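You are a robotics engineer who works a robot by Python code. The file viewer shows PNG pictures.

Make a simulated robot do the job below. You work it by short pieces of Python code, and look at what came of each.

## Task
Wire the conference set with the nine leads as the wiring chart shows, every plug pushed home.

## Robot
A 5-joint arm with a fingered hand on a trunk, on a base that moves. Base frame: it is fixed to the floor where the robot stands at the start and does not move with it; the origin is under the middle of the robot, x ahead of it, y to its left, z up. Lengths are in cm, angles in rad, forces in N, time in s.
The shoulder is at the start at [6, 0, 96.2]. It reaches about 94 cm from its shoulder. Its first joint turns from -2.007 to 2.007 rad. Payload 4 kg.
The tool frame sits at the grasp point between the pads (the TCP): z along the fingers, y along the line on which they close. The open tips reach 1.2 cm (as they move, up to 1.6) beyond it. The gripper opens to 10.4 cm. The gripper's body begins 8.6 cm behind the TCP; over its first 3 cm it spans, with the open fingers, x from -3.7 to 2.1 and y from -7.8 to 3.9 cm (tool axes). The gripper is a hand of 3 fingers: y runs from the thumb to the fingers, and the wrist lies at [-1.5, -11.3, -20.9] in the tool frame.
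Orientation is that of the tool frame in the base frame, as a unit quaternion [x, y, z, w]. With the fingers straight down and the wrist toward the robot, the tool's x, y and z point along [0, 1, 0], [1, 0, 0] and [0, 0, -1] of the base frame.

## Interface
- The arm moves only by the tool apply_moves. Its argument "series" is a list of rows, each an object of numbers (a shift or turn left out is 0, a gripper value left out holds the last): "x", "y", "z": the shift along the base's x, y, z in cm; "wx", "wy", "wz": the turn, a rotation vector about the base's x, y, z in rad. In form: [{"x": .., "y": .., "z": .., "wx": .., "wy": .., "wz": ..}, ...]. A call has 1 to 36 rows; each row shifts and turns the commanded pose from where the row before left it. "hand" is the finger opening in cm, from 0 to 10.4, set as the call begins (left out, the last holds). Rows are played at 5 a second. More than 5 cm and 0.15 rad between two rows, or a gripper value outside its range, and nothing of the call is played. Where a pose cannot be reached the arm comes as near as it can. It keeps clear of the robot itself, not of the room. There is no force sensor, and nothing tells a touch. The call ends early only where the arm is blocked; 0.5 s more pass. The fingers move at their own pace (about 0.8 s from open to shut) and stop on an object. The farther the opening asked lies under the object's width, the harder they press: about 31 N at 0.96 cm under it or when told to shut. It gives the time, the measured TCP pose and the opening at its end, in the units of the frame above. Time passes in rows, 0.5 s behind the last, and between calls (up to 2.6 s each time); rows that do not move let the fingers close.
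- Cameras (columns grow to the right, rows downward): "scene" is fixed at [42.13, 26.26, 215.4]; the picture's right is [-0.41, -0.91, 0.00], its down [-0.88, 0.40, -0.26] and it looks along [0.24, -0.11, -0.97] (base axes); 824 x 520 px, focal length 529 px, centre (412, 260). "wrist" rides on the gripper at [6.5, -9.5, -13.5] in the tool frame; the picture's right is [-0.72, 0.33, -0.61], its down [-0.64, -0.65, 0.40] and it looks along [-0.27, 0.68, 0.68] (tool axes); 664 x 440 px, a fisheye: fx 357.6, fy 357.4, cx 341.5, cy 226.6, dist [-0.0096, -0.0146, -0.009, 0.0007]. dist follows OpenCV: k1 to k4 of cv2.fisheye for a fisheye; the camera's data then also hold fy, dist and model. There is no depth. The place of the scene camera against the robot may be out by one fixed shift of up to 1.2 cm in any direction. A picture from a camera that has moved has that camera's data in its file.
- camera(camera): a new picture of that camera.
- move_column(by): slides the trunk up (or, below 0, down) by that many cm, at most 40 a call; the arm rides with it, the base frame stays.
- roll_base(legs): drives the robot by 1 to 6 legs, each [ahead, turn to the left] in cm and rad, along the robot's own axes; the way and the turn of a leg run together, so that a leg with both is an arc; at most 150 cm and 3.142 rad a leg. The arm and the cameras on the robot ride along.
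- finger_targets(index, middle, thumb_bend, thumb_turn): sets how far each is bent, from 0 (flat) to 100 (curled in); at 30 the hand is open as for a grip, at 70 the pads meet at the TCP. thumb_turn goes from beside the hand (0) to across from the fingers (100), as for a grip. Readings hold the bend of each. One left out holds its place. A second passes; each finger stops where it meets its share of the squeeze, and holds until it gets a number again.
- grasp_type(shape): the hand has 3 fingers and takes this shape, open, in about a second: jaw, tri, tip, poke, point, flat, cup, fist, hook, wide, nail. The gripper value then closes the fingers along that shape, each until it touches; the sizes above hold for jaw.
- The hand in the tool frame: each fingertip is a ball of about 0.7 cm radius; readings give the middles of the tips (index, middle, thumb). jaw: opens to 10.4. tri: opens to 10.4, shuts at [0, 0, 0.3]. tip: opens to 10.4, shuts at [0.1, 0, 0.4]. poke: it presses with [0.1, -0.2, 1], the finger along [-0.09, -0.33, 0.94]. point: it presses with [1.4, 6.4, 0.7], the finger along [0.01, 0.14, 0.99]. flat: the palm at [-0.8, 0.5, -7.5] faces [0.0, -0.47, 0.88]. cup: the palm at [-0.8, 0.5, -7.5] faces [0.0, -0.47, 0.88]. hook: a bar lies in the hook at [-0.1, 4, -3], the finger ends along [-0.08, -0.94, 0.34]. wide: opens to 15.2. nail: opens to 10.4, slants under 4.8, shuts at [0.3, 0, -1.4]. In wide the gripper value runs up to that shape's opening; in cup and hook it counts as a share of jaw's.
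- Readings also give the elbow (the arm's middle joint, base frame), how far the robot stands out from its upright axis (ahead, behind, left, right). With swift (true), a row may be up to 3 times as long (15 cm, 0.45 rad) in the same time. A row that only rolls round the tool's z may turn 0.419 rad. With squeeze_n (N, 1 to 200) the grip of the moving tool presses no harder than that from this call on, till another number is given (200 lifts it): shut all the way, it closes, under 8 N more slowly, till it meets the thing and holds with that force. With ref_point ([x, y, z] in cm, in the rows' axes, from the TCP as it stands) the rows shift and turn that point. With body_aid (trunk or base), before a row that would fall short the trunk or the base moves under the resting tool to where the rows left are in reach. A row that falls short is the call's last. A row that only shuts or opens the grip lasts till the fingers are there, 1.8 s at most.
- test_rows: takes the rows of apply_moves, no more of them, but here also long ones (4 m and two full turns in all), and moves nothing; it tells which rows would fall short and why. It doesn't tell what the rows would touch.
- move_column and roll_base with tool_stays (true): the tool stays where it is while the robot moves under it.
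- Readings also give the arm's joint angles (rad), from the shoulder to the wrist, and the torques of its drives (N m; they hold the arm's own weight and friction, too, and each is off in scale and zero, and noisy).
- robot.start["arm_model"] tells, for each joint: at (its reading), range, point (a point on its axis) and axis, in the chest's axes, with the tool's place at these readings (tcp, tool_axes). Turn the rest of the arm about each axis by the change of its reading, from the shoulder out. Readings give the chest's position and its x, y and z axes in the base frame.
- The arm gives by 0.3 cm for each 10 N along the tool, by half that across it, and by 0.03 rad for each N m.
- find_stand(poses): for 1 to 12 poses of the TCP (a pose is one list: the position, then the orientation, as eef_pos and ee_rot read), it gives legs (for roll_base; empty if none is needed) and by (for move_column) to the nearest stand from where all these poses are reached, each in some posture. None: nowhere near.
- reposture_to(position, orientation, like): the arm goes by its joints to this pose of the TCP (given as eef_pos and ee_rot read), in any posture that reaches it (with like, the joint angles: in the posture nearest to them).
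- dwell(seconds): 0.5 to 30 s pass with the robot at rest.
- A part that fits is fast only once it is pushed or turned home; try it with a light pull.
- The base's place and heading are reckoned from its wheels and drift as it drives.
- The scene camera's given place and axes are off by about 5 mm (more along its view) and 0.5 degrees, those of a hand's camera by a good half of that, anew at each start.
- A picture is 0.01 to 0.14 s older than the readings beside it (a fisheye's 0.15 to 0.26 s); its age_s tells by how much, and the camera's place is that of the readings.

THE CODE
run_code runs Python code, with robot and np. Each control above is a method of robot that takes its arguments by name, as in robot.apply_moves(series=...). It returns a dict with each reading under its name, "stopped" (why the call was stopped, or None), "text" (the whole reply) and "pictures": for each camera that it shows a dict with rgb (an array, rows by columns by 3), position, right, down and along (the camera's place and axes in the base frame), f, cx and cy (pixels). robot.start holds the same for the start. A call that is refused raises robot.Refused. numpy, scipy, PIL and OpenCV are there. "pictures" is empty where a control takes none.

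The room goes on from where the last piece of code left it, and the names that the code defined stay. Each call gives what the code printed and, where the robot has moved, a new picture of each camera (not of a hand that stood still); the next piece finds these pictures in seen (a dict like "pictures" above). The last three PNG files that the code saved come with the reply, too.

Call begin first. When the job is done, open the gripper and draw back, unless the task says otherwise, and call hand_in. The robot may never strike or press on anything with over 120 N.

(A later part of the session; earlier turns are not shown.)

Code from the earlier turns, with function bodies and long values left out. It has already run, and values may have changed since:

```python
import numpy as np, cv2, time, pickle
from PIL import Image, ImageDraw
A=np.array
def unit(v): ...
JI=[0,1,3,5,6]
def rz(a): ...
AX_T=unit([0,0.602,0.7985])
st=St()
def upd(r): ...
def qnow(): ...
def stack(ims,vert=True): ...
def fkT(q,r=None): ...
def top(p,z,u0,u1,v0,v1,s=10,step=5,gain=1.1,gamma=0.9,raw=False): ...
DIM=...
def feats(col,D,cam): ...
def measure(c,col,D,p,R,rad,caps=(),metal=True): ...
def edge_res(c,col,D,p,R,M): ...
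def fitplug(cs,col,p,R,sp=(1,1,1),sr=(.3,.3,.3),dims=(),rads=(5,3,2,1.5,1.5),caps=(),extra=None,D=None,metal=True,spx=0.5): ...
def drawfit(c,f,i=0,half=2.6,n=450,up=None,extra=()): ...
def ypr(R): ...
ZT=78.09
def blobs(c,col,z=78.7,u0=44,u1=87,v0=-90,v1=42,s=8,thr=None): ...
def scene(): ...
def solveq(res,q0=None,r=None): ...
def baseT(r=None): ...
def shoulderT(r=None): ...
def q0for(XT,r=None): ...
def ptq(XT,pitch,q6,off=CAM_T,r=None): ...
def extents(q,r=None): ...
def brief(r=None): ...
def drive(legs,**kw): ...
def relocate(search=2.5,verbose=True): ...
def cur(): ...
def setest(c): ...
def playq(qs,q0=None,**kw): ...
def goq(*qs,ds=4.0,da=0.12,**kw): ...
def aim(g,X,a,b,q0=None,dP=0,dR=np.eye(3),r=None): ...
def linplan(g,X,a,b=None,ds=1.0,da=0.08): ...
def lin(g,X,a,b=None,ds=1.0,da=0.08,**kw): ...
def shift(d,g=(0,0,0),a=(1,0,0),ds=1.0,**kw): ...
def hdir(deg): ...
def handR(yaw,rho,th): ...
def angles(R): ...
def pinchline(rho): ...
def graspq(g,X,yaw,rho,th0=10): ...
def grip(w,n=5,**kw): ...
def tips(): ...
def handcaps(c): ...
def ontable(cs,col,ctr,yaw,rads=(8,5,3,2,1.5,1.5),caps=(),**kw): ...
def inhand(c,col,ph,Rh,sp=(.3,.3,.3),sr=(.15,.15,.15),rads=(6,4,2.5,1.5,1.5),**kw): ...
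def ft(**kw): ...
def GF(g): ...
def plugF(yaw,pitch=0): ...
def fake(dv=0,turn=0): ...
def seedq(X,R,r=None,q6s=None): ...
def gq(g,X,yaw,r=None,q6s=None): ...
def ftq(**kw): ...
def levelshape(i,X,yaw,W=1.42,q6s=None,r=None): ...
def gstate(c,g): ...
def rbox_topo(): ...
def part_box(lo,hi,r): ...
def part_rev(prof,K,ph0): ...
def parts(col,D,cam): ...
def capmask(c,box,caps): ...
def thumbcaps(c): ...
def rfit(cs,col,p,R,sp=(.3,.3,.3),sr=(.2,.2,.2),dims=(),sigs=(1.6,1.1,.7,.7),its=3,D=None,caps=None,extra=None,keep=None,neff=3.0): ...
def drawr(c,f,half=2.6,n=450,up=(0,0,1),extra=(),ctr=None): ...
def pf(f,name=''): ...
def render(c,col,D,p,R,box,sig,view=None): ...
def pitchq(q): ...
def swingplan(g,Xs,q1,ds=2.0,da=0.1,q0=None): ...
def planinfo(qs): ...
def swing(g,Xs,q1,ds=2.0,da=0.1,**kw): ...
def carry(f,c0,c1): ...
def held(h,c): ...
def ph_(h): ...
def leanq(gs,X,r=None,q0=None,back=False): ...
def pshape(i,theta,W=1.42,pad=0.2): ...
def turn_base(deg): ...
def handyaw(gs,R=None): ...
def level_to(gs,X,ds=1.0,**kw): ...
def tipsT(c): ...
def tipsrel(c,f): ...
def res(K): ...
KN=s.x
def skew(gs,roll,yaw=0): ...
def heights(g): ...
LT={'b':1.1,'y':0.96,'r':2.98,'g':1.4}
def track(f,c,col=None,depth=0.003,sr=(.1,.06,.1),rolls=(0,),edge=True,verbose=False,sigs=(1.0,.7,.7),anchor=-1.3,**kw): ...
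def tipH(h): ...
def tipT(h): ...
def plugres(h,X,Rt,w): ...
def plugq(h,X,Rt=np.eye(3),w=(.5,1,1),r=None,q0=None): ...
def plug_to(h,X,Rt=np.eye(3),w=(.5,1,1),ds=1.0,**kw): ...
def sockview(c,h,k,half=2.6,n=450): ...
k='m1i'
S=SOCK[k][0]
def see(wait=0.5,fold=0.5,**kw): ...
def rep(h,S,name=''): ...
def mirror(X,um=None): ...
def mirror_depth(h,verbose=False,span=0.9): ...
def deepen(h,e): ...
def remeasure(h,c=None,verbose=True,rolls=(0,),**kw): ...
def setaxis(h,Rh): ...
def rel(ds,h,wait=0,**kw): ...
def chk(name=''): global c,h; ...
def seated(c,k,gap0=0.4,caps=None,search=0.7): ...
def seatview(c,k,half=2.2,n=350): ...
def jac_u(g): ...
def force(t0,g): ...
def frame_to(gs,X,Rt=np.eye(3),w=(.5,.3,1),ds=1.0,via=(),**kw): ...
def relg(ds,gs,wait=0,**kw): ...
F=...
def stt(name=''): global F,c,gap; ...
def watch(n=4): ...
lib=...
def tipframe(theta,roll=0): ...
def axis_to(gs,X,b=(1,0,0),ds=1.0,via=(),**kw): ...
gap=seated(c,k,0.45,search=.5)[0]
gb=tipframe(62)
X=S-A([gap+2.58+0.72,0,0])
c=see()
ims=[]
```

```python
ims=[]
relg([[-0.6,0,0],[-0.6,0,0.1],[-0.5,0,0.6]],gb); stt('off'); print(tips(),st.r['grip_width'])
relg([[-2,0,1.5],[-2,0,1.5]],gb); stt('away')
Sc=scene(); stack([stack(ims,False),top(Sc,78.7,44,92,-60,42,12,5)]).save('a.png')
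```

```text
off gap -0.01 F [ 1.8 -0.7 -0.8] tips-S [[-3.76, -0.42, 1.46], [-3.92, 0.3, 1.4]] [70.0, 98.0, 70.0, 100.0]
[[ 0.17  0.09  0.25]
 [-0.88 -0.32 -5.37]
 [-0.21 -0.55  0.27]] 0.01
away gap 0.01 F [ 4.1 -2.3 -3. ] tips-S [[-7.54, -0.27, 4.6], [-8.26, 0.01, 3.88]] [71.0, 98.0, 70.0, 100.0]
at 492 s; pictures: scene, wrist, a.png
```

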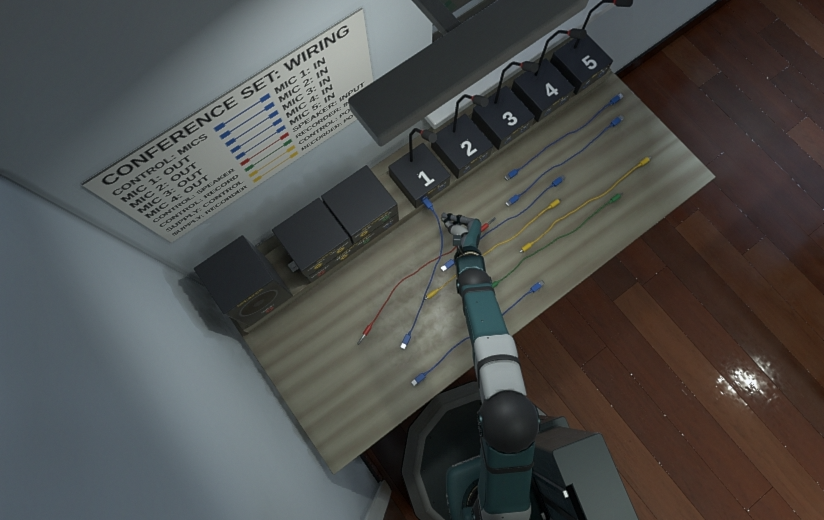

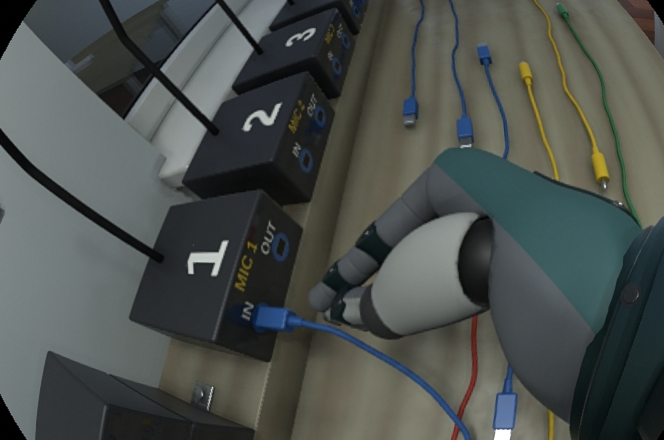

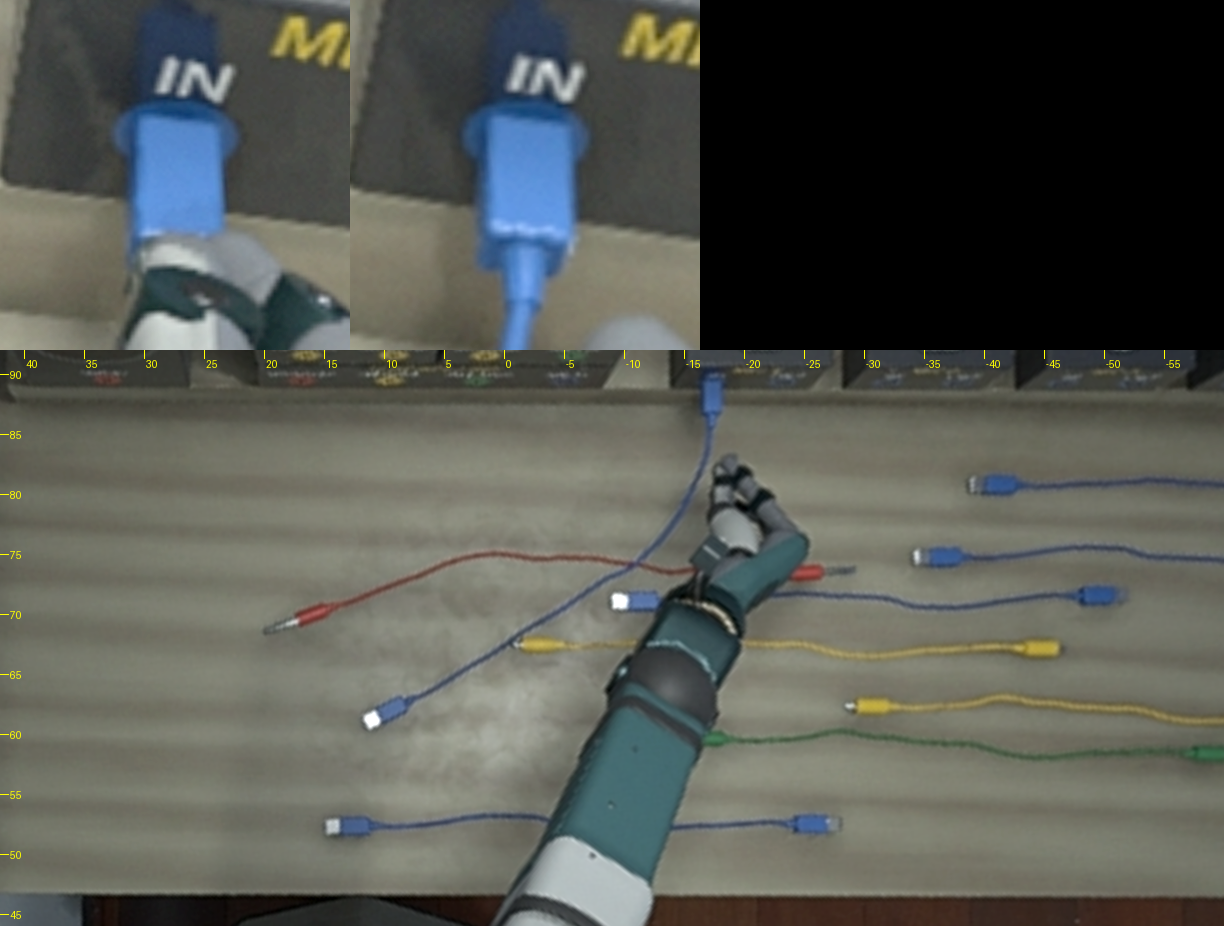

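```python
lib = r'''
def wrap(a): return (a+180)%360-180
def thetaof(gs,R):
    """lean of the hand about a level pinch line"""
    a=R@AX_T; y=R@gs['y']; d=np.cross([0,0,1.],y); return np.degrees(np.arctan2(a@unit(d),-a[2]))
def pickq(gs,X,yaw,r=None,q6s=None):
    best=None; d=A(X)[:2]-shoulderT(r)[:2]; psi=np.radians(wrap(yaw-np.degrees(np.arctan2(d[1],d[0]))))
    s=np.arcsin(AX_T@gs['y']); th=np.degrees(np.arcsin(np.clip(np.tan(s)/np.tan(psi),-.85,.85)))
    Rw=plugF(yaw,th-gs['theta'])@GF(gs).T
    q,e=aim(gs['g'],X,gs['y'],hdir(yaw-90),seedq(A(X,float),Rw,r,q6s),r=r)
    return q,e,thetaof(gs,fkT(q,r)[1])
def BLUE(): return skew(pshape(74.8,42),2.5)
def fly(gs,X,q1,zsafe=None,ds=4.0):
    """free move of the grip point to X by way of a safe height"""
    P,R=cur(); X0=P+R@gs['g']; z=max(X0[2],X[2],zsafe or 0)
    if z>X0[2]+0.3: shift([0,0,z-X0[2]],g=gs['g'],a=gs['z'],ds=ds)
    qs=swingplan(gs['g'],[A([X[0],X[1],z])],q1,ds=ds,da=0.12); E=A([extents(x) for x in qs])
    if E[:,0].min()<ZT+1.5 or E[:,2].max()>43: raise RuntimeError('fly: '+planinfo(qs))
    playq(qs)
    if z>X[2]+0.3: swing(gs['g'],[X],q1,ds=ds)
def hover(gs,col,ctr,yaw,q6s=None,hy=None,zsafe=None,hh=4.5):
    X=np.r_[A(ctr,float)[:2],ZT+hh]; q1,e,th=pickq(gs,X,yaw if hy is None else hy,q6s=q6s); print('hover q',q1[JI],'err %.2f lean %.1f'%(e,th))
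    if e>0.05: raise RuntimeError('no pick pose')
    fly(gs,X,q1,zsafe); c=see(); f=find(c,col,ctr,yaw); pf(f); return f
def find(c,col,ctr,yaw,big=True):
    fs=[ontable([c],col,A(ctr,float)[:2]+hdir(yaw)[:2]*a+hdir(yaw+90)[:2]*b,yaw,caps=handcaps(c),rads=(8,5,3,2,1.5)) for a,b in (((0,0),(.7,0),(-.7,0),(0,.6),(0,-.6)) if big else ((0,0),))]
    f=max(fs,key=lambda f:f['inl']); n=f['inl']
    f=rfit([c],col,f['p'],rz(np.radians(f['yaw'])),sp=(.3,.3,.002),sr=(.004,.004,.2),sigs=(1.0,.7)); held(f,c)
    f['yaw']=ypr(f['R'])[0]; f['ctr']=f['p']-f['R'][:,0]*1.27; f['inl']=n; return f
def descend(gs,f,h=0.82,back=1.25,off=0.35,hy=None):
    col=f['col']
    def tgt(f,z,o):
        X=f['p']-f['R'][:,0]*back-f['R'][:,1]*o; X[2]=ZT+z; return X
    for z,ds in((2.0,1.5),(h,0.5)):
        lin(gs['g'],tgt(f,z,off),gs['y'],hdir((f['yaw'] if hy is None else hy)-90),ds=ds); c=see()
        if z==2.0: t0=tq()
        f=find(c,col,f['ctr'],f['yaw'],False)
    print('down: yaw %.1f'%f['yaw'],'tips',tipsrel(c,f),'F',np.round(force(t0,gs['g']),1),'cost %.2f'%f['med']); return f
def closeb(gs,f,sq=10,back=1.25):
    c=f['c']; T=A(tipsrel(c,f)); d=f['R'][:,1]*(-1.36-T[0,1])+f['R'][:,0]*np.clip(-back-T[:,0].mean(),-.4,.4); d[2]=0
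    shift(d,g=gs['g'],a=gs['y'],ds=0.4,squeeze_n=sq); ftq(thumb_bend=64); c=see(0.8)
    h=find(c,f['col'],f['ctr'],f['yaw'],False); ph_(h); return h
'''
open('lib32.py','w').write(lib); exec(lib)
gs=BLUE(); print(blobs(Sc,'b',u0=55,u1=70,v0=0,v1=20))
grip(3); shift([-3,0,3],g=gb['g'],a=gb['d'],ds=2); ftq(index=74.8,middle=100,thumb_bend=46,thumb_turn=100); ft(middle=100)
f=hover(gs,'b',(62.2,9.3),115,zsafe=92); drawr(f['c'],f,half=3.5,up=f['R'][:,0]).save('a.png')
```

```text
[(array([62.132,  9.259]), np.float64(117.35832560052819), 1.65625)]
{'middle': 100} -> [74.0, 100.0, 51.0, 100.0] [[0.51, -0.24, -0.18], [-0.99, -0.7, -5.73], [-0.06, -3.89, 0.31]]
hover q [ 1.433  0.19   2.231  0.188 -0.46 ] err 0.00 lean -18.4
 front [61.286 10.576 78.689] ypr [118.3  -0.4  -0. ] n 2098 cost 0.34 sd [0.002 0.002 0.002] [0.2 0.2 0.1]
at 507 s; pictures: scene, wrist, a.png
```

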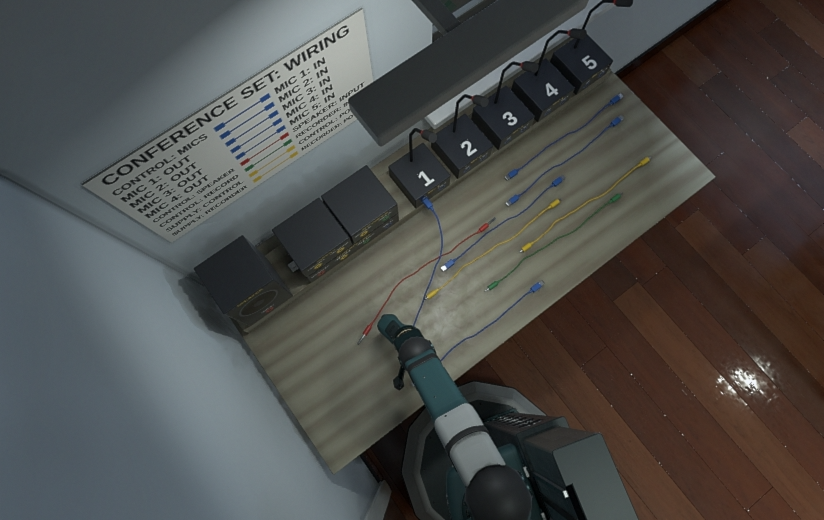

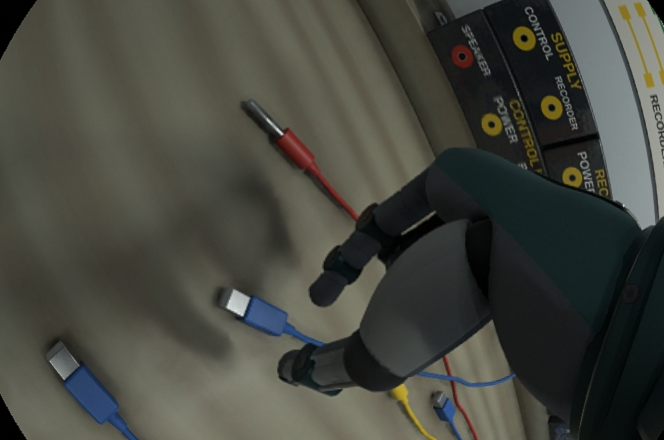

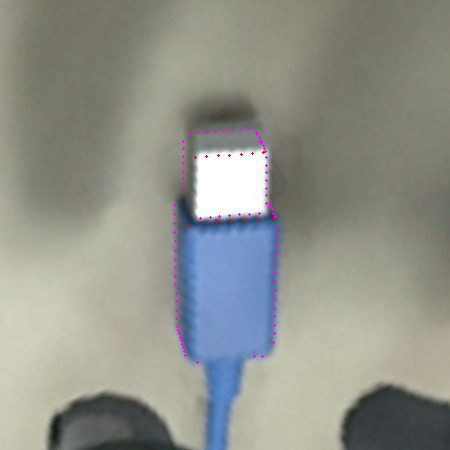

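```python
srcs={}
import ast
for i in range(1,40):
    try: s=open(f'lib{i}.py').read()
    except: continue
    t=ast.parse(s)
    for n in t.body:
        if isinstance(n,(ast.FunctionDef,ast.ClassDef)):
            srcs[n.name]=(i,ast.get_source_segment(s,n))
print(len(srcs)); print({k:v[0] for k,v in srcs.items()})
def show(*names):
    for n in names: print(f'# lib{srcs[n][0]}\n'+srcs[n][1])
show('descend','closeb','hover','find','BLUE','pshape','skew','leanq','swing','swingplan','planinfo','lin','shift')
```

```text
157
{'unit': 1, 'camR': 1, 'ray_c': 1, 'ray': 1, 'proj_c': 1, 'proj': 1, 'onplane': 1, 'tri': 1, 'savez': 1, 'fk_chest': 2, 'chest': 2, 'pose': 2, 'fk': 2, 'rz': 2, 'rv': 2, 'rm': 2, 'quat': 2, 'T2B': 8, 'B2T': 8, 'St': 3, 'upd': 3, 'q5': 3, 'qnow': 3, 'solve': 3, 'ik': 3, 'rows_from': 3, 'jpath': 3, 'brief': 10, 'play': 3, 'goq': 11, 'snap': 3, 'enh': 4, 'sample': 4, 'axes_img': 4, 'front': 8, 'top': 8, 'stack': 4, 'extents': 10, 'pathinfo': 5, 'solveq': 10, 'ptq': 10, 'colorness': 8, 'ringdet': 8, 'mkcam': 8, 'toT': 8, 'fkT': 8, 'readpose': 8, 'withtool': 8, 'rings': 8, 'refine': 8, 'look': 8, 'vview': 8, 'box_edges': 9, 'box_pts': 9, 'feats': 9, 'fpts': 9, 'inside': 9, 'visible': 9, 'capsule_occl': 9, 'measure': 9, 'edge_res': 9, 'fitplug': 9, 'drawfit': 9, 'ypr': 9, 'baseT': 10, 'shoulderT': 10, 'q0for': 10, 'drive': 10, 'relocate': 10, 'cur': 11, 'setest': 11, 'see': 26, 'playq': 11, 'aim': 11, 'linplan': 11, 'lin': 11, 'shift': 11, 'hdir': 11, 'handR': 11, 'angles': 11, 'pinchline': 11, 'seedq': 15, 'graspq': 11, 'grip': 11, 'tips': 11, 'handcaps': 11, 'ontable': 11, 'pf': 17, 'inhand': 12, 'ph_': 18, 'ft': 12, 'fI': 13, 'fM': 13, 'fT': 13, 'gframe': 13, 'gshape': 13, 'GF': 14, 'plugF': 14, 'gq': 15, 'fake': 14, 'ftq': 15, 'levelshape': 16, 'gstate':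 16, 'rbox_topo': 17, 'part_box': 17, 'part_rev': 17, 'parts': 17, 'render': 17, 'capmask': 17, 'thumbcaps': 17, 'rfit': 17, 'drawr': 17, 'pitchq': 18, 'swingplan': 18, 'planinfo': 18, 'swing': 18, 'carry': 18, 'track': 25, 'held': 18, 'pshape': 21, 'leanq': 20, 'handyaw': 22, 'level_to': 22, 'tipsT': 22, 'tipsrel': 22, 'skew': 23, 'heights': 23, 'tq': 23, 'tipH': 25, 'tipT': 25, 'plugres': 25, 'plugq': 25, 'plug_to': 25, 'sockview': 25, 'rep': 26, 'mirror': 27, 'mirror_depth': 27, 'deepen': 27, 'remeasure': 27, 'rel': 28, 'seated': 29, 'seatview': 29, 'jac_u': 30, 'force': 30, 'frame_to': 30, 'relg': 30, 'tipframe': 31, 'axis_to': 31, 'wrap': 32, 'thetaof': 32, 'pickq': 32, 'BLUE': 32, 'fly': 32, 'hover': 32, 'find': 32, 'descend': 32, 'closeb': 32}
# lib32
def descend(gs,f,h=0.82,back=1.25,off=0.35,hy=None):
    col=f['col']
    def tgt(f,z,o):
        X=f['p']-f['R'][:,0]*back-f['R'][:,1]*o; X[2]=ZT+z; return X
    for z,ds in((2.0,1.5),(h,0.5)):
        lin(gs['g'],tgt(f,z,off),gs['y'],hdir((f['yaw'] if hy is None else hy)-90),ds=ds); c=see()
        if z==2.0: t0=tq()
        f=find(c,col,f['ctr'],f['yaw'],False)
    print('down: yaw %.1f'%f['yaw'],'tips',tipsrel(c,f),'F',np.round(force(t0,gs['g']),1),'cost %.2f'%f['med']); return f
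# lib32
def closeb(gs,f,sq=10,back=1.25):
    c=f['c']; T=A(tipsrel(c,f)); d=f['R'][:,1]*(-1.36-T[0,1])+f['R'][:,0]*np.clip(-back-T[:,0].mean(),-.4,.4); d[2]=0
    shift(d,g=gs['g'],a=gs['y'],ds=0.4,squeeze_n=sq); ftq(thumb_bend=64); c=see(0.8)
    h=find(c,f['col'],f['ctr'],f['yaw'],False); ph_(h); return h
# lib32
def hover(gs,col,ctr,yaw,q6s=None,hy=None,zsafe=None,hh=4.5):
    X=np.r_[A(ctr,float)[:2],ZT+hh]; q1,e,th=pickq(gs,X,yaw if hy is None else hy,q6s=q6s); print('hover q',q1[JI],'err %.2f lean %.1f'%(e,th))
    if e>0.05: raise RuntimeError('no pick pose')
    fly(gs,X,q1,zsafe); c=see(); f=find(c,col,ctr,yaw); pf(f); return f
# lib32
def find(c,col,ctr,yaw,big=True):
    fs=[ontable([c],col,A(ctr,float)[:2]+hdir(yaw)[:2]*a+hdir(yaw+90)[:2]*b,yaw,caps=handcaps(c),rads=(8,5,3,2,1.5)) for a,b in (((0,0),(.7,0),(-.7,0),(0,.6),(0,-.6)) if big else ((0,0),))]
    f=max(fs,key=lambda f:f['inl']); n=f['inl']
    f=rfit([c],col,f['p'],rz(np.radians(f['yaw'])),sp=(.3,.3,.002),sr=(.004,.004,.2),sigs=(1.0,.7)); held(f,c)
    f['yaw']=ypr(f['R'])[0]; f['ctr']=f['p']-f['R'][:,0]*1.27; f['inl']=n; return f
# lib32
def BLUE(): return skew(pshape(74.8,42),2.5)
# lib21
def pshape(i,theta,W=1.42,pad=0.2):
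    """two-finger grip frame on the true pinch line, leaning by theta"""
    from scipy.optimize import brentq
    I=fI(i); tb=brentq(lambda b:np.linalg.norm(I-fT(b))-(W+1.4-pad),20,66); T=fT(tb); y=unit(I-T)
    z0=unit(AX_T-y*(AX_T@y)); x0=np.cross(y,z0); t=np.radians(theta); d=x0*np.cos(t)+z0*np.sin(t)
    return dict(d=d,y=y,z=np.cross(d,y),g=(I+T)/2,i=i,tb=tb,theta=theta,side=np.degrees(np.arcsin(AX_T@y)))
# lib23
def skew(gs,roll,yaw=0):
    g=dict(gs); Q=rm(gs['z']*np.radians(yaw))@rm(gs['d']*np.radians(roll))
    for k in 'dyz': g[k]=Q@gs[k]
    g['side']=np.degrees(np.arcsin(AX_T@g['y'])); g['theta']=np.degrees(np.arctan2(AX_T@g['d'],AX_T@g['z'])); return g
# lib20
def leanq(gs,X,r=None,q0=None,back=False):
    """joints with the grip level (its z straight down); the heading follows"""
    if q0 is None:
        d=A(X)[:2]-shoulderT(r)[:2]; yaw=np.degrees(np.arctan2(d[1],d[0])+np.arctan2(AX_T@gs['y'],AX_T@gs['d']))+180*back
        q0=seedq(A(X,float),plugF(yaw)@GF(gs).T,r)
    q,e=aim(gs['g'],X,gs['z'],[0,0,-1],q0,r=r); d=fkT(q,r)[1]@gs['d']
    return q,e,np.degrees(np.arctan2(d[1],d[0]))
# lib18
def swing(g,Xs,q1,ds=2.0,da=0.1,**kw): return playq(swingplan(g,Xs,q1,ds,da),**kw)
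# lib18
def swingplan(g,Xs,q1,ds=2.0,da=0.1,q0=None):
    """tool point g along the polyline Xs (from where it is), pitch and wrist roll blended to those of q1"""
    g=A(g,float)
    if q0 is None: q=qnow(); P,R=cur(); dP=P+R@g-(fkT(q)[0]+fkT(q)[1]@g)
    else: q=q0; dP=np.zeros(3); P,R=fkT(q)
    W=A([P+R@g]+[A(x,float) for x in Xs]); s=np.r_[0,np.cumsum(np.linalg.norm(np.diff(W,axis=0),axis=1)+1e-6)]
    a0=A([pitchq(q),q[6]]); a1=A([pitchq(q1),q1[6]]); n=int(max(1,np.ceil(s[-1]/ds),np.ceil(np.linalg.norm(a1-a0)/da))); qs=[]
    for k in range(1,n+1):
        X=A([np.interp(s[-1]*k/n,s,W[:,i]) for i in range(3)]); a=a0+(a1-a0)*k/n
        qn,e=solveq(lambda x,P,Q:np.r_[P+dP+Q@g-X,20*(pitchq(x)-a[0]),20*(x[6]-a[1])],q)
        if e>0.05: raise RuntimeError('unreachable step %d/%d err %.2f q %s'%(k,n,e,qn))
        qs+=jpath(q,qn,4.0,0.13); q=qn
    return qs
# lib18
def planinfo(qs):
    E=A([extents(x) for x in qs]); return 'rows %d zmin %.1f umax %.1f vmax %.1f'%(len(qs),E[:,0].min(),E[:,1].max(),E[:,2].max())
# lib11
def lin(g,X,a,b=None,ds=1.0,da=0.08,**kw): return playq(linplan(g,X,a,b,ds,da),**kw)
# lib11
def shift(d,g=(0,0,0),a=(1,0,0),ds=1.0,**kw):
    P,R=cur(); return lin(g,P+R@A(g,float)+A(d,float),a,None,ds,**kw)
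at 507 s; pictures: none, as the robot has not moved
```

```python
show('see','look','cur','setest','playq','play','aim','linplan','grip','ft','ftq','fI','fM','fT','tips','tipsT','tipsrel','track','held','ph_','pf','rep','remeasure','mirror_depth','deepen','tipH','tipT','plugres','plugq','plug_to','rel','relg','frame_to','axis_to','tipframe','force','seated','seatview','sockview','drawr','pickq','fly','thetaof','level_to','handyaw','heights')
import inspect
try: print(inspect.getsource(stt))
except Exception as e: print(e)
```

```text
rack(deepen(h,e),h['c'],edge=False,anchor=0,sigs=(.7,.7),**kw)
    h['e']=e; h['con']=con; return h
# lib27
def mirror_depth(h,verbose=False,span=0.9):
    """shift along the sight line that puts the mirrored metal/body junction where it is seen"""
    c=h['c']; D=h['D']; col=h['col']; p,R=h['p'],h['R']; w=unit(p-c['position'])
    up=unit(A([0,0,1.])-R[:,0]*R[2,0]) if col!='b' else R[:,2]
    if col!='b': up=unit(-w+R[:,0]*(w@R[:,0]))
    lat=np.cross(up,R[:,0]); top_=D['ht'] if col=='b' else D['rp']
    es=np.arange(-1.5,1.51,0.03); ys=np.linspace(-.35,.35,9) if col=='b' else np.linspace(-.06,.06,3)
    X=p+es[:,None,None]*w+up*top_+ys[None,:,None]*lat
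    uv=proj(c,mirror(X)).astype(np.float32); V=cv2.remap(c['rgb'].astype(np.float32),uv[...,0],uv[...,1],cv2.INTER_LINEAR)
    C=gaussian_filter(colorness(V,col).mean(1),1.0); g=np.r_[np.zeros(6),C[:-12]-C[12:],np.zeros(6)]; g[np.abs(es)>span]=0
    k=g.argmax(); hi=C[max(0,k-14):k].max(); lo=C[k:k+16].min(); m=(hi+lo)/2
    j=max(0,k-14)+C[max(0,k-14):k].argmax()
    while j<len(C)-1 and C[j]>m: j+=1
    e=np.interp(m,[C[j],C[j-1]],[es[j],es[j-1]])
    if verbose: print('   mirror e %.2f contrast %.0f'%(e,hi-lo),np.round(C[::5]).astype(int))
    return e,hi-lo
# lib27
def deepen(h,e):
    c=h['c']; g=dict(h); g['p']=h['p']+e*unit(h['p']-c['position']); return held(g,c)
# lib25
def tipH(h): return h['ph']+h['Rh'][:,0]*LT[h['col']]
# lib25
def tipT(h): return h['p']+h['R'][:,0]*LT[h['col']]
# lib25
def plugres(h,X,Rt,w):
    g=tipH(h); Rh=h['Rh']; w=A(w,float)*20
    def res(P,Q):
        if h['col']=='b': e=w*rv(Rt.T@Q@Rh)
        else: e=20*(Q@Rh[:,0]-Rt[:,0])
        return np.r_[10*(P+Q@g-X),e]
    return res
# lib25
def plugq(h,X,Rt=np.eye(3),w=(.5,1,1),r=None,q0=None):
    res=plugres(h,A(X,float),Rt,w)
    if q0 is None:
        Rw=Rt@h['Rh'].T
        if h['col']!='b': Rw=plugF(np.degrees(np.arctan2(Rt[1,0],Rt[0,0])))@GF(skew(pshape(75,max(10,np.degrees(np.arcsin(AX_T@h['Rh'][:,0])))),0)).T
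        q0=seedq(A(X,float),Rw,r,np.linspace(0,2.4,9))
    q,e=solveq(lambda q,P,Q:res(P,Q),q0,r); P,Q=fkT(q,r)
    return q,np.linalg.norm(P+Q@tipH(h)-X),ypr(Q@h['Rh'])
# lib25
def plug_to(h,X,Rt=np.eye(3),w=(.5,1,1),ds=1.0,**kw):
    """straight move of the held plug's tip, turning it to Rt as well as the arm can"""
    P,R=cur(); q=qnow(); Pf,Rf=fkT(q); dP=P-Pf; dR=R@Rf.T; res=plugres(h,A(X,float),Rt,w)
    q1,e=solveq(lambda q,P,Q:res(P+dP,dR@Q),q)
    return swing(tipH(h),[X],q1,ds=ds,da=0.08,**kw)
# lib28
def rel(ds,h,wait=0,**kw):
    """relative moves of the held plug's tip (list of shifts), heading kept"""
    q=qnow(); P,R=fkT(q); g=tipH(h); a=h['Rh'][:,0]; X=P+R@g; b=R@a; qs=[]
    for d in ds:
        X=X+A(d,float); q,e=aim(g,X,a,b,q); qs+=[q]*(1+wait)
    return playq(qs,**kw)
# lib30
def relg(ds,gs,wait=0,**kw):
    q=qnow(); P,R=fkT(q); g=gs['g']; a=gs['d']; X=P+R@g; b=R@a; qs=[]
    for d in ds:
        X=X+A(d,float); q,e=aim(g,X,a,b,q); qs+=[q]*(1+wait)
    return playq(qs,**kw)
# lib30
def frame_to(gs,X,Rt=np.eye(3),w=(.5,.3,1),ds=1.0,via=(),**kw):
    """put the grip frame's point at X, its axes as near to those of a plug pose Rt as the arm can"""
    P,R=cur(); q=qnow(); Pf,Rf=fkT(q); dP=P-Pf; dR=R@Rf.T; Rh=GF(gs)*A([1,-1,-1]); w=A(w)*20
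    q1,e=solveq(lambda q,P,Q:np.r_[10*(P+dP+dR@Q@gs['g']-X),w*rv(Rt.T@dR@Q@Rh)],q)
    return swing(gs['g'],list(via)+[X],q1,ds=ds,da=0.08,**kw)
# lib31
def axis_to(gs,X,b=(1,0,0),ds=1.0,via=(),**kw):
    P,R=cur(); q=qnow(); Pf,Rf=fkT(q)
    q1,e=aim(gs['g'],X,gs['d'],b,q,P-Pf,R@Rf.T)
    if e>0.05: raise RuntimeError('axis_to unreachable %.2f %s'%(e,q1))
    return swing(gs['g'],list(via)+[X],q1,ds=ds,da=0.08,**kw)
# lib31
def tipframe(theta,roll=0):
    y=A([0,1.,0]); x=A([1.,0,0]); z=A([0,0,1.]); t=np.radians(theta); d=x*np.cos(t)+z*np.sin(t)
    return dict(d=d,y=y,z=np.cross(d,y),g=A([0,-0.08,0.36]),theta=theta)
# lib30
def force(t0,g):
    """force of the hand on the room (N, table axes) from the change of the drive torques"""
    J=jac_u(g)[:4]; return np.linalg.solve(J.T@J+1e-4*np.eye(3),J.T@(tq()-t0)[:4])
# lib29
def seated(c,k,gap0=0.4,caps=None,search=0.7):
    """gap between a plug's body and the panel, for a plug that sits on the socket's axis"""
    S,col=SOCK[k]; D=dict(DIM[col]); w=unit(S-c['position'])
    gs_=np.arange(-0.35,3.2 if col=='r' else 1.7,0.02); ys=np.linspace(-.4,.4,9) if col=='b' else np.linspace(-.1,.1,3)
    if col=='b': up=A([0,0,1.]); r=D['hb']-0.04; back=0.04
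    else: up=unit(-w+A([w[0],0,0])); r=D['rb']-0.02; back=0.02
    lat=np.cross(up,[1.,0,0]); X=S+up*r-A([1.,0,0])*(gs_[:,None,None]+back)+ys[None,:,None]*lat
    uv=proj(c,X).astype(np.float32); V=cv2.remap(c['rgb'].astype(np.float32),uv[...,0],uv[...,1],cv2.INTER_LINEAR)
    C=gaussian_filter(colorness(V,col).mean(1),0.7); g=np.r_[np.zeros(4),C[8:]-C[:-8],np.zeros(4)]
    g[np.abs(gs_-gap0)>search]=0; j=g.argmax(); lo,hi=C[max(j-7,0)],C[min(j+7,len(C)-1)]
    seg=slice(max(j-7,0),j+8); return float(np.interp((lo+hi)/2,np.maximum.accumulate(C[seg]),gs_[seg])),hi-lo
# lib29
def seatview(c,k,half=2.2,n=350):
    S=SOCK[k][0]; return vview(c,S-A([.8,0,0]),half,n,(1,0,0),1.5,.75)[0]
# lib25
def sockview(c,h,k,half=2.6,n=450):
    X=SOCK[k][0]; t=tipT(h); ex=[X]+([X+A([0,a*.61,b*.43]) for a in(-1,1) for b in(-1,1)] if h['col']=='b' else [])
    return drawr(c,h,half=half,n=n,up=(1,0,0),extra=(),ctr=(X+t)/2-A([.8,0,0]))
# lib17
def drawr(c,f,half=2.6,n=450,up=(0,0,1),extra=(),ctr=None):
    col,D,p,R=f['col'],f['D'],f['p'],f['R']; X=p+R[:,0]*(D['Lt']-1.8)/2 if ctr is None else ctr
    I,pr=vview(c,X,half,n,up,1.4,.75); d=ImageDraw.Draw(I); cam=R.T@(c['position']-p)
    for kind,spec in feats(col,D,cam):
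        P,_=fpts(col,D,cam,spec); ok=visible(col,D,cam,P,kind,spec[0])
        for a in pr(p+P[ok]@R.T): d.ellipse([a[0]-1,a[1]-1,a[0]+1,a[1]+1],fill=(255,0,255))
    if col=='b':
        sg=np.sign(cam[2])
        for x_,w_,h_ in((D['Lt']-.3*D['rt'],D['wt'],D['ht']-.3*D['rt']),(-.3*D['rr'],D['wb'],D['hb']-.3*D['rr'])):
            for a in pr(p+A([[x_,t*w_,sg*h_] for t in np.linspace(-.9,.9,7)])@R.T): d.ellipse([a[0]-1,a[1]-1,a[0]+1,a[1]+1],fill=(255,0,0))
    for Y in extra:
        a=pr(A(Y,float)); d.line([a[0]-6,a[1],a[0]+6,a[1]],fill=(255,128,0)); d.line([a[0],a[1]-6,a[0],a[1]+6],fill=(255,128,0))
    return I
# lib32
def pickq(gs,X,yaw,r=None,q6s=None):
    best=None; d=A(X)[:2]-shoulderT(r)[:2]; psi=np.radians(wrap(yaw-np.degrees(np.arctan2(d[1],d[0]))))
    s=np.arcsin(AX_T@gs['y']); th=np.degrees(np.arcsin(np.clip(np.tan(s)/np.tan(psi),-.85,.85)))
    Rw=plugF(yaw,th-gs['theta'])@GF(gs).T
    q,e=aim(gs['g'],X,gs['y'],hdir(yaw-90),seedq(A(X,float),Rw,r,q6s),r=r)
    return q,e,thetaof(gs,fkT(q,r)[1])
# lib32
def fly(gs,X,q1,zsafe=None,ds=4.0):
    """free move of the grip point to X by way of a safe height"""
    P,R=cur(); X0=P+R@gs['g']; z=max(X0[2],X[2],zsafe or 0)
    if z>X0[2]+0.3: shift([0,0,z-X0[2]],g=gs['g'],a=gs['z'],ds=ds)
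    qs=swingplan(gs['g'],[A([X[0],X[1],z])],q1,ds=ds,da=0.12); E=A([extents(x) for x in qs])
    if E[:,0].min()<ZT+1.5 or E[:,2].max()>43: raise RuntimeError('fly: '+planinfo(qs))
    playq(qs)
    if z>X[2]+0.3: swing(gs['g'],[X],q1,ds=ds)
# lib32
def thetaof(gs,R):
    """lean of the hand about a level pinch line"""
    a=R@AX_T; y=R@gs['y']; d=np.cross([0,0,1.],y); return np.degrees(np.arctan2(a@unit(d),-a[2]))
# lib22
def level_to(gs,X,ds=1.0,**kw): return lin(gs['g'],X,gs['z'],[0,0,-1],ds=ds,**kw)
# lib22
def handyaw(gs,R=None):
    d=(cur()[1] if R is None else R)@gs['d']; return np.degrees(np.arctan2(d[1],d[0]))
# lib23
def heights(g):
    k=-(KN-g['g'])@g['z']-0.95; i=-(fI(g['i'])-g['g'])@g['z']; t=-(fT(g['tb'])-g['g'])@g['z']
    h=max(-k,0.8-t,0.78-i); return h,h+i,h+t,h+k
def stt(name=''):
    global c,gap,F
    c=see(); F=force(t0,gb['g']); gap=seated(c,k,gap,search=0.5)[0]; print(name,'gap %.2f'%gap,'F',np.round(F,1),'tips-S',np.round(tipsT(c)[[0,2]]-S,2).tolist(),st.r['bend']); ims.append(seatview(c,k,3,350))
at 507 s; pictures: none, as the robot has not moved
```

```python
show('see','look','cur','setest','playq','play','aim','linplan','grip','ft','ftq','fI','fM','fT','tips','tipsT','tipsrel','track','held','ph_','pf','rep','remeasure','rfit','ontable','handcaps','extents','solveq','seedq','goq','ptq','drive','relocate','fake','brief')
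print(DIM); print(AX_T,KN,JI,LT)
```

```text
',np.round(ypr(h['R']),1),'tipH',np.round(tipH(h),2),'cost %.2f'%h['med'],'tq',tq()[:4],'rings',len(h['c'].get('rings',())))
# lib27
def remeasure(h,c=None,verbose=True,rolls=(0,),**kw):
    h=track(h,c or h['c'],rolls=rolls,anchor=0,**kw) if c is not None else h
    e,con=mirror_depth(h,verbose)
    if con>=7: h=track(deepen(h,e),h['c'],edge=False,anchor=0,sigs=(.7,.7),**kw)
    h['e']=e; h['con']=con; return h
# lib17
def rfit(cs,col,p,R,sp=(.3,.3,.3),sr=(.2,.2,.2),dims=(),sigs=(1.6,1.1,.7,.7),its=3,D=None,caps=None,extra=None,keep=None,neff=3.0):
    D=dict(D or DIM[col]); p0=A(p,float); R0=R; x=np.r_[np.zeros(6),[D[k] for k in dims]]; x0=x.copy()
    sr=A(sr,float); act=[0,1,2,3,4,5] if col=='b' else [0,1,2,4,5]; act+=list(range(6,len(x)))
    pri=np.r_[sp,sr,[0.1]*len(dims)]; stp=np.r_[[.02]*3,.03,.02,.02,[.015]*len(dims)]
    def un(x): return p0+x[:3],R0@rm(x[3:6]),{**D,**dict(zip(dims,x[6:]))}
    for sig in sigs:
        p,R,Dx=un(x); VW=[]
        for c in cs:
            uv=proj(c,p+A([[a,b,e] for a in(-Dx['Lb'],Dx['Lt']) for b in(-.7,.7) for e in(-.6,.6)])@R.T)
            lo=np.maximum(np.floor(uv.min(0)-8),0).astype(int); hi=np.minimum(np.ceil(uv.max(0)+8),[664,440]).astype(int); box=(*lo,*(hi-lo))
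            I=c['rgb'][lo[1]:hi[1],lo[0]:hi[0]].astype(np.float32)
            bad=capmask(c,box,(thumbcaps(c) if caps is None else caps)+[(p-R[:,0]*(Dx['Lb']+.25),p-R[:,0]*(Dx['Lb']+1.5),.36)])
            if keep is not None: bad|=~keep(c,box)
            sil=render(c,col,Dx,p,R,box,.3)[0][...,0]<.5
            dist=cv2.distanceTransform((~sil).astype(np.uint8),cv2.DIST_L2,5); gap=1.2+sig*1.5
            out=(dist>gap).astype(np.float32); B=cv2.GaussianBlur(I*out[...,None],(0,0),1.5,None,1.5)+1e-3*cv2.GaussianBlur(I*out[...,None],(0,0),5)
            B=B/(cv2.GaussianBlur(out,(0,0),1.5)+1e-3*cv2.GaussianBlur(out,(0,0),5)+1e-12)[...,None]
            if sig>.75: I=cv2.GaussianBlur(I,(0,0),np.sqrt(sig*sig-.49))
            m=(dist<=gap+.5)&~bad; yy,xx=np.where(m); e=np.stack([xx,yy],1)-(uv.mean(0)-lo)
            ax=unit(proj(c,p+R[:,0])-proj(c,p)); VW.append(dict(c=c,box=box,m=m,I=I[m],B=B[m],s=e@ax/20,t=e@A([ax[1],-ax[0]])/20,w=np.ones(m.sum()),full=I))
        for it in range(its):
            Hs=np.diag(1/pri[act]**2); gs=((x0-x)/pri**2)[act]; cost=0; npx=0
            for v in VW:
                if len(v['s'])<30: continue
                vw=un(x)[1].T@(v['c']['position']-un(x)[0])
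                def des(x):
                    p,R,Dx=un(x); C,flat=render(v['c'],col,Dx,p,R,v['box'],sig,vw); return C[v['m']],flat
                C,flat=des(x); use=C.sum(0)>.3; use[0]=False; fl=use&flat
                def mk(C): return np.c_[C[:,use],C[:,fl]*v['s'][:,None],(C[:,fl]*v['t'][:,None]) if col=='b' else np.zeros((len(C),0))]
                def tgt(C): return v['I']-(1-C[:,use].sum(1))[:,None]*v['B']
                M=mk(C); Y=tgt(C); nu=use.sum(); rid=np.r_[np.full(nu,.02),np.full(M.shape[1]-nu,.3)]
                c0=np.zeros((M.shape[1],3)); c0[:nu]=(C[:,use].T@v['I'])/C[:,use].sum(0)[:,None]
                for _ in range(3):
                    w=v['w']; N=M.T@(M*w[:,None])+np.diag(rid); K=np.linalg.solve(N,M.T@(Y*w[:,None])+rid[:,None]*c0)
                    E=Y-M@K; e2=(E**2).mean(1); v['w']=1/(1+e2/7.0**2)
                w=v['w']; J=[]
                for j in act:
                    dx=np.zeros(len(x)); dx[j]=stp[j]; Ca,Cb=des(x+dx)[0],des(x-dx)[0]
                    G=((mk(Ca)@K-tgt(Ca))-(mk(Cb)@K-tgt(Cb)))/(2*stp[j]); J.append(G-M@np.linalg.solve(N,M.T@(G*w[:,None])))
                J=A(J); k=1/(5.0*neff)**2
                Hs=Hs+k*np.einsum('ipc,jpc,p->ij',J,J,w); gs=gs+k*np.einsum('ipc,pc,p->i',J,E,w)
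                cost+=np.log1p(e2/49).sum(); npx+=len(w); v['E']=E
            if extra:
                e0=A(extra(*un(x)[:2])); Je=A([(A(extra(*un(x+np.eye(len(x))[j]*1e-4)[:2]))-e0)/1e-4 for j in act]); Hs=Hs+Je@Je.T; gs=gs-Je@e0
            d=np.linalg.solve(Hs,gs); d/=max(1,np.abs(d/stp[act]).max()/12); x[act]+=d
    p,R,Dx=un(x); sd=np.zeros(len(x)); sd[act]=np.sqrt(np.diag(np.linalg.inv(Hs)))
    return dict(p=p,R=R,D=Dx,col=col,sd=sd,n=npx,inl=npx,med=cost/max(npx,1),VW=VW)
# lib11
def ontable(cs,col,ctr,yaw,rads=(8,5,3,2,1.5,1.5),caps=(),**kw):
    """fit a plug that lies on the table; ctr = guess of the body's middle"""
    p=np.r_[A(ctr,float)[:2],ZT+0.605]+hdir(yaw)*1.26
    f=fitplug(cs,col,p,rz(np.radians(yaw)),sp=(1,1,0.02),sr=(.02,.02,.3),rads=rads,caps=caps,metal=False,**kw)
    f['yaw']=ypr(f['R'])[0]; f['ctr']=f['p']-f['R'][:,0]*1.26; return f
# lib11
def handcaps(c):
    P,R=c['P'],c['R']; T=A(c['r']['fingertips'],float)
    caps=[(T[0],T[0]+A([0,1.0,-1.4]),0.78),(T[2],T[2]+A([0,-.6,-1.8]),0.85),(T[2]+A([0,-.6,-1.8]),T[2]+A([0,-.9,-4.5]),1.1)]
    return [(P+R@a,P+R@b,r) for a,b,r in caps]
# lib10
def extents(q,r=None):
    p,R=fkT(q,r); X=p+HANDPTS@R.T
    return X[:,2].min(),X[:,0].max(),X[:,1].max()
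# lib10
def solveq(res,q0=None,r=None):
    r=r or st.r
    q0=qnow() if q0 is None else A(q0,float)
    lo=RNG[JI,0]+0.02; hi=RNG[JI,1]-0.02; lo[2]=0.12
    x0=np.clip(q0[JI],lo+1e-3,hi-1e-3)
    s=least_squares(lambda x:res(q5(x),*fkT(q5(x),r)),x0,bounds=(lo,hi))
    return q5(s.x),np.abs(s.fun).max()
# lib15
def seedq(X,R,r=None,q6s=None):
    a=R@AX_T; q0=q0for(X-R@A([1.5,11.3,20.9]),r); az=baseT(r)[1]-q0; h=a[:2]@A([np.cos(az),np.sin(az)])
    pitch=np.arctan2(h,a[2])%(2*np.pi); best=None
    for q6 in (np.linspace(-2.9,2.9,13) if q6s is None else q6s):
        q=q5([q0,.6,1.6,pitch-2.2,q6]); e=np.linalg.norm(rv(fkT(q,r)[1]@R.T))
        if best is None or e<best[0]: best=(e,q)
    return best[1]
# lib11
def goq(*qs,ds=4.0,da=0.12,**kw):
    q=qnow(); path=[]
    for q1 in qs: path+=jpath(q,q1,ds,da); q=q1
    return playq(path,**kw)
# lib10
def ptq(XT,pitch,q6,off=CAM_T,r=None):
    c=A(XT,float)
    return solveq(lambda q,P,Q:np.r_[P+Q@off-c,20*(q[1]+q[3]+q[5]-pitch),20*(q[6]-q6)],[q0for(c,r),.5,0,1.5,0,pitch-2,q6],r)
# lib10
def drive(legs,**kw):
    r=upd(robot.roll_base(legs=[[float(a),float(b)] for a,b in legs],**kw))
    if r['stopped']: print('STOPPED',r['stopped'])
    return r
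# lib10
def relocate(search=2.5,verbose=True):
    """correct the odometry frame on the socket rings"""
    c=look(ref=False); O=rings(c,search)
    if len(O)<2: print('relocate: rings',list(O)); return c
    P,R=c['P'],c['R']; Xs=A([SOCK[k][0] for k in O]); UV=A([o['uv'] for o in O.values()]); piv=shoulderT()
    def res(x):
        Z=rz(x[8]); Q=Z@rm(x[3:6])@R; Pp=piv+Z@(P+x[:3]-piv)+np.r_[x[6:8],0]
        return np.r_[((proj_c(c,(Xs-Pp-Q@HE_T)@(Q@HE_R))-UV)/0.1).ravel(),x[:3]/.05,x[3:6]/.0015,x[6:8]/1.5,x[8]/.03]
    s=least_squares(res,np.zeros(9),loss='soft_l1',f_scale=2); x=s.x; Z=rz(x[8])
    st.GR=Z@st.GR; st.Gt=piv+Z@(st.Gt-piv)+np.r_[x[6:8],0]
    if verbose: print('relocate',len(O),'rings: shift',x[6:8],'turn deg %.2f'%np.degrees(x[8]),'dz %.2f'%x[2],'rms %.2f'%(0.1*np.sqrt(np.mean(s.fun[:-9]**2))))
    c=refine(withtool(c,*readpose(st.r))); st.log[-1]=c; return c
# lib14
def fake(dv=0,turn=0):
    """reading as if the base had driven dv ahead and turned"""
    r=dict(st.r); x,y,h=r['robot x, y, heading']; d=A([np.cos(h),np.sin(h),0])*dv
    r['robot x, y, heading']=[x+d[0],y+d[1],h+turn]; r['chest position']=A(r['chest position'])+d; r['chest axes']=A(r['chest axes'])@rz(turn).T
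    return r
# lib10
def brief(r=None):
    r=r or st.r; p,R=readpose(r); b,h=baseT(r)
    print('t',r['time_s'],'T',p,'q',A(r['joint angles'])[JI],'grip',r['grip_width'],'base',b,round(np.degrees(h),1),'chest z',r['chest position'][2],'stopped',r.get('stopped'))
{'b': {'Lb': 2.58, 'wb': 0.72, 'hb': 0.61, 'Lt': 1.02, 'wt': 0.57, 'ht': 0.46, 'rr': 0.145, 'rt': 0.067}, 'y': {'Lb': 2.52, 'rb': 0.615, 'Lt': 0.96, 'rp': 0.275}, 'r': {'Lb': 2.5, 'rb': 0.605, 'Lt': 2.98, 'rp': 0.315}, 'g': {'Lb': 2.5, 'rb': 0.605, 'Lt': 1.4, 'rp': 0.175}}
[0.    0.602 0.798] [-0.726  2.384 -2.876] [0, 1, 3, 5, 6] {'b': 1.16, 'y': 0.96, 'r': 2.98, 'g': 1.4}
at 507 s; pictures: none, as the robot has not moved
```

```python
show('see','look','cur','setest','playq','play','aim','linplan','grip','ft','ftq','fI','fM','fT','tips','tipsT','tipsrel','track','held','ph_','pf','rep','jpath','rows_from','top','blobs' if 'blobs' in srcs else 'front')
```

```text
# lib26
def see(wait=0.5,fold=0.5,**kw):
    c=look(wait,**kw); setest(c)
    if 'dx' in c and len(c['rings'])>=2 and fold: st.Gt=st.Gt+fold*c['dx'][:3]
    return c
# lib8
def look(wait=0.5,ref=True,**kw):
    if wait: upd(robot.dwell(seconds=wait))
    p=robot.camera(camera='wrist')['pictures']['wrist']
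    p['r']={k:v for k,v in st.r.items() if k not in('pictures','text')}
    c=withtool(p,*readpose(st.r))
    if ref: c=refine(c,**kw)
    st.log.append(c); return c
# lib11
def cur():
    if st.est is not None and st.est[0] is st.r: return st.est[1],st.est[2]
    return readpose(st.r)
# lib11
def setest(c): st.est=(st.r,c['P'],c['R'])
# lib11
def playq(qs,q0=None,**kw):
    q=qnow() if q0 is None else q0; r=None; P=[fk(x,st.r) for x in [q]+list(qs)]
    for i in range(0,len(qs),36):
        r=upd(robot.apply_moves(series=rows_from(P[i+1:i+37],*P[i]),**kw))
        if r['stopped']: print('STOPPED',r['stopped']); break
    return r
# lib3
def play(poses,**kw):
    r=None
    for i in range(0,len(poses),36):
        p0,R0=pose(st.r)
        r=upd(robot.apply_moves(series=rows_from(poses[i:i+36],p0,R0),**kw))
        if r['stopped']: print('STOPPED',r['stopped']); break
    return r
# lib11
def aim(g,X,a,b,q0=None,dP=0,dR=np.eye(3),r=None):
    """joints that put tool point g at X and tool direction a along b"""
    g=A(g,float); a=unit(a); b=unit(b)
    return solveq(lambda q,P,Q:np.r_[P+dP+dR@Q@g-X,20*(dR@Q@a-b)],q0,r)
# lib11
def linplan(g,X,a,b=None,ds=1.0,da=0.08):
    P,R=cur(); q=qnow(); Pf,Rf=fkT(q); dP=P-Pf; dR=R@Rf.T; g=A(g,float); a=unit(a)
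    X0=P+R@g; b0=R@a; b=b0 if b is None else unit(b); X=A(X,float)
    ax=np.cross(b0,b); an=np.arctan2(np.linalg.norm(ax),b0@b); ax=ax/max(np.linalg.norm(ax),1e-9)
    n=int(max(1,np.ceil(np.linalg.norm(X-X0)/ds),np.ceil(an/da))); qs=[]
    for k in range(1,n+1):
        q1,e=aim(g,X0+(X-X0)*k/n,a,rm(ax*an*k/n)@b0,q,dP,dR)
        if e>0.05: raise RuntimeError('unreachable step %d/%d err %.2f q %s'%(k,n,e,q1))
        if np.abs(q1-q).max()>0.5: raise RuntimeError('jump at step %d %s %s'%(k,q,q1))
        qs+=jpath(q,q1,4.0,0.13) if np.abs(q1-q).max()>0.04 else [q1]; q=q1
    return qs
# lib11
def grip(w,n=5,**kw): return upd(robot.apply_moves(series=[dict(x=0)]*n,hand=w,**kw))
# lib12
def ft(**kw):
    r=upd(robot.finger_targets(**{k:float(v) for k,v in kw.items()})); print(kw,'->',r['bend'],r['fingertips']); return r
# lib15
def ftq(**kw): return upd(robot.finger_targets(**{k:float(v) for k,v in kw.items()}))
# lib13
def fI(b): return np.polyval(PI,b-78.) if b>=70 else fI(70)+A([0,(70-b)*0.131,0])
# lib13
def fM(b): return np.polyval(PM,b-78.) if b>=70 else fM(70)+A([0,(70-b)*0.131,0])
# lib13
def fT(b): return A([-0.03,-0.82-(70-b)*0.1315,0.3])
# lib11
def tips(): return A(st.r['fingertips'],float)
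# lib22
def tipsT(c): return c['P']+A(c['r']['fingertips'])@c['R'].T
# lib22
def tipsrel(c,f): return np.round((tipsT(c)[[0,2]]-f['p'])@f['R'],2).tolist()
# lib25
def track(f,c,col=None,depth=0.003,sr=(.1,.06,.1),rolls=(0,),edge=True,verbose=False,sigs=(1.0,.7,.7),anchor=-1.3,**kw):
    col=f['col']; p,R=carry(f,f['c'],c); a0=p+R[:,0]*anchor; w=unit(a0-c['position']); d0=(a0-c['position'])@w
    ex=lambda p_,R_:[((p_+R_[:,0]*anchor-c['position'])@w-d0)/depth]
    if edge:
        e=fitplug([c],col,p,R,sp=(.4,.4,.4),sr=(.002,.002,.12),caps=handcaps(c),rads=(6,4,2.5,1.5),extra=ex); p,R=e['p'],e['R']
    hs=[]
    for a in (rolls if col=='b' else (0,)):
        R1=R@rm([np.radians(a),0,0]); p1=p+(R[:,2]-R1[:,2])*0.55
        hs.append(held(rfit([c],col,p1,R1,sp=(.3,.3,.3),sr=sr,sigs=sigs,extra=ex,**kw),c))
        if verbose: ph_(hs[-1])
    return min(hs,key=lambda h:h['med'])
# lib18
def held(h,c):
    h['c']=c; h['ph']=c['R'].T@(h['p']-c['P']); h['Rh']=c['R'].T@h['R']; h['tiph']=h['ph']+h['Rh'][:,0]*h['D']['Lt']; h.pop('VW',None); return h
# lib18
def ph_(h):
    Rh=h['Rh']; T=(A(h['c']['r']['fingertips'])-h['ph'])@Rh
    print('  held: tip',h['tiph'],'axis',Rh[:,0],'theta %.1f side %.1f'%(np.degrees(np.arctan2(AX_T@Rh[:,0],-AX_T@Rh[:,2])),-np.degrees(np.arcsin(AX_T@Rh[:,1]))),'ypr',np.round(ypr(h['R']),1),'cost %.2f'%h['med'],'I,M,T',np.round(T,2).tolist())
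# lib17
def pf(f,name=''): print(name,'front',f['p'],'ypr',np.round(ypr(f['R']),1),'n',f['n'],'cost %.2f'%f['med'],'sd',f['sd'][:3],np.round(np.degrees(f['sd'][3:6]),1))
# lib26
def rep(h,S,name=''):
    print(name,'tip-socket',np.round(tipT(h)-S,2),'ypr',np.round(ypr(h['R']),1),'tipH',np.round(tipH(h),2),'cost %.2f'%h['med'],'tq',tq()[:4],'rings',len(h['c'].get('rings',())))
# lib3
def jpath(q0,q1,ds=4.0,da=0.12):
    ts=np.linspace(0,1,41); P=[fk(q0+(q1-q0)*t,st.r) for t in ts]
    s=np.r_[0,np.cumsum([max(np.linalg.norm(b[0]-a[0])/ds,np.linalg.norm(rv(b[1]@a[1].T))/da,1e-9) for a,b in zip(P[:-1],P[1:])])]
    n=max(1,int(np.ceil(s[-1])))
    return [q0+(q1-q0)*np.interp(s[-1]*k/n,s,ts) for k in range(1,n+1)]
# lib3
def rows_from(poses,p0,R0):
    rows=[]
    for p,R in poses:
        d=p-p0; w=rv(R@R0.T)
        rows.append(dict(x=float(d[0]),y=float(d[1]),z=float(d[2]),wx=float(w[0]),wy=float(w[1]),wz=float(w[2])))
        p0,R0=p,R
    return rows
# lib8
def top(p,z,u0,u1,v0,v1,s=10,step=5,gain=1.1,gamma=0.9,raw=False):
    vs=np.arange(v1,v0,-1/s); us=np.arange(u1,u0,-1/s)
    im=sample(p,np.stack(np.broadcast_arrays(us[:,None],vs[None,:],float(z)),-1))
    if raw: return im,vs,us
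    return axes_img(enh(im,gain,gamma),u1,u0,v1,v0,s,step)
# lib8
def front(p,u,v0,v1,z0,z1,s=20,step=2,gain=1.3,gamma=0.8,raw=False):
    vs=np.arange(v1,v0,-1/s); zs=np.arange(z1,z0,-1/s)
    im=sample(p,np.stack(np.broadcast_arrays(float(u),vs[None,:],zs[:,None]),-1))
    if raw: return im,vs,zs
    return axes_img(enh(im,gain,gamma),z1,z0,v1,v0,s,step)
at 507 s; pictures: none, as the robot has not moved
```

```python
c=see(); brief(); f=find(c,'b',f['ctr'],f['yaw'],False); pf(f); print(tipsrel(c,f))
Image.fromarray(c['rgb']).resize((1328,880),Image.LANCZOS).save('w.png')
Sc=scene(); top(Sc,ZT+.5,44,100,-88,46,s=9).save('top.png')
```

```text
t 507.5 T [63.733  9.243 82.506] q [ 1.435  0.19   2.229  0.192 -0.469] grip 2.31 base [17.515 11.269] 72.7 chest z 96.18 stopped None
 front [61.266 10.574 78.689] ypr [118.5  -0.3   0. ] n 2103 cost 0.36 sd [0.002 0.003 0.002] [0.2 0.2 0.1]
[[-1.79, -1.46, 3.91], [-1.4, 2.24, 4.14]]
at 507 s; pictures: scene, wrist, w.png, top.png
```

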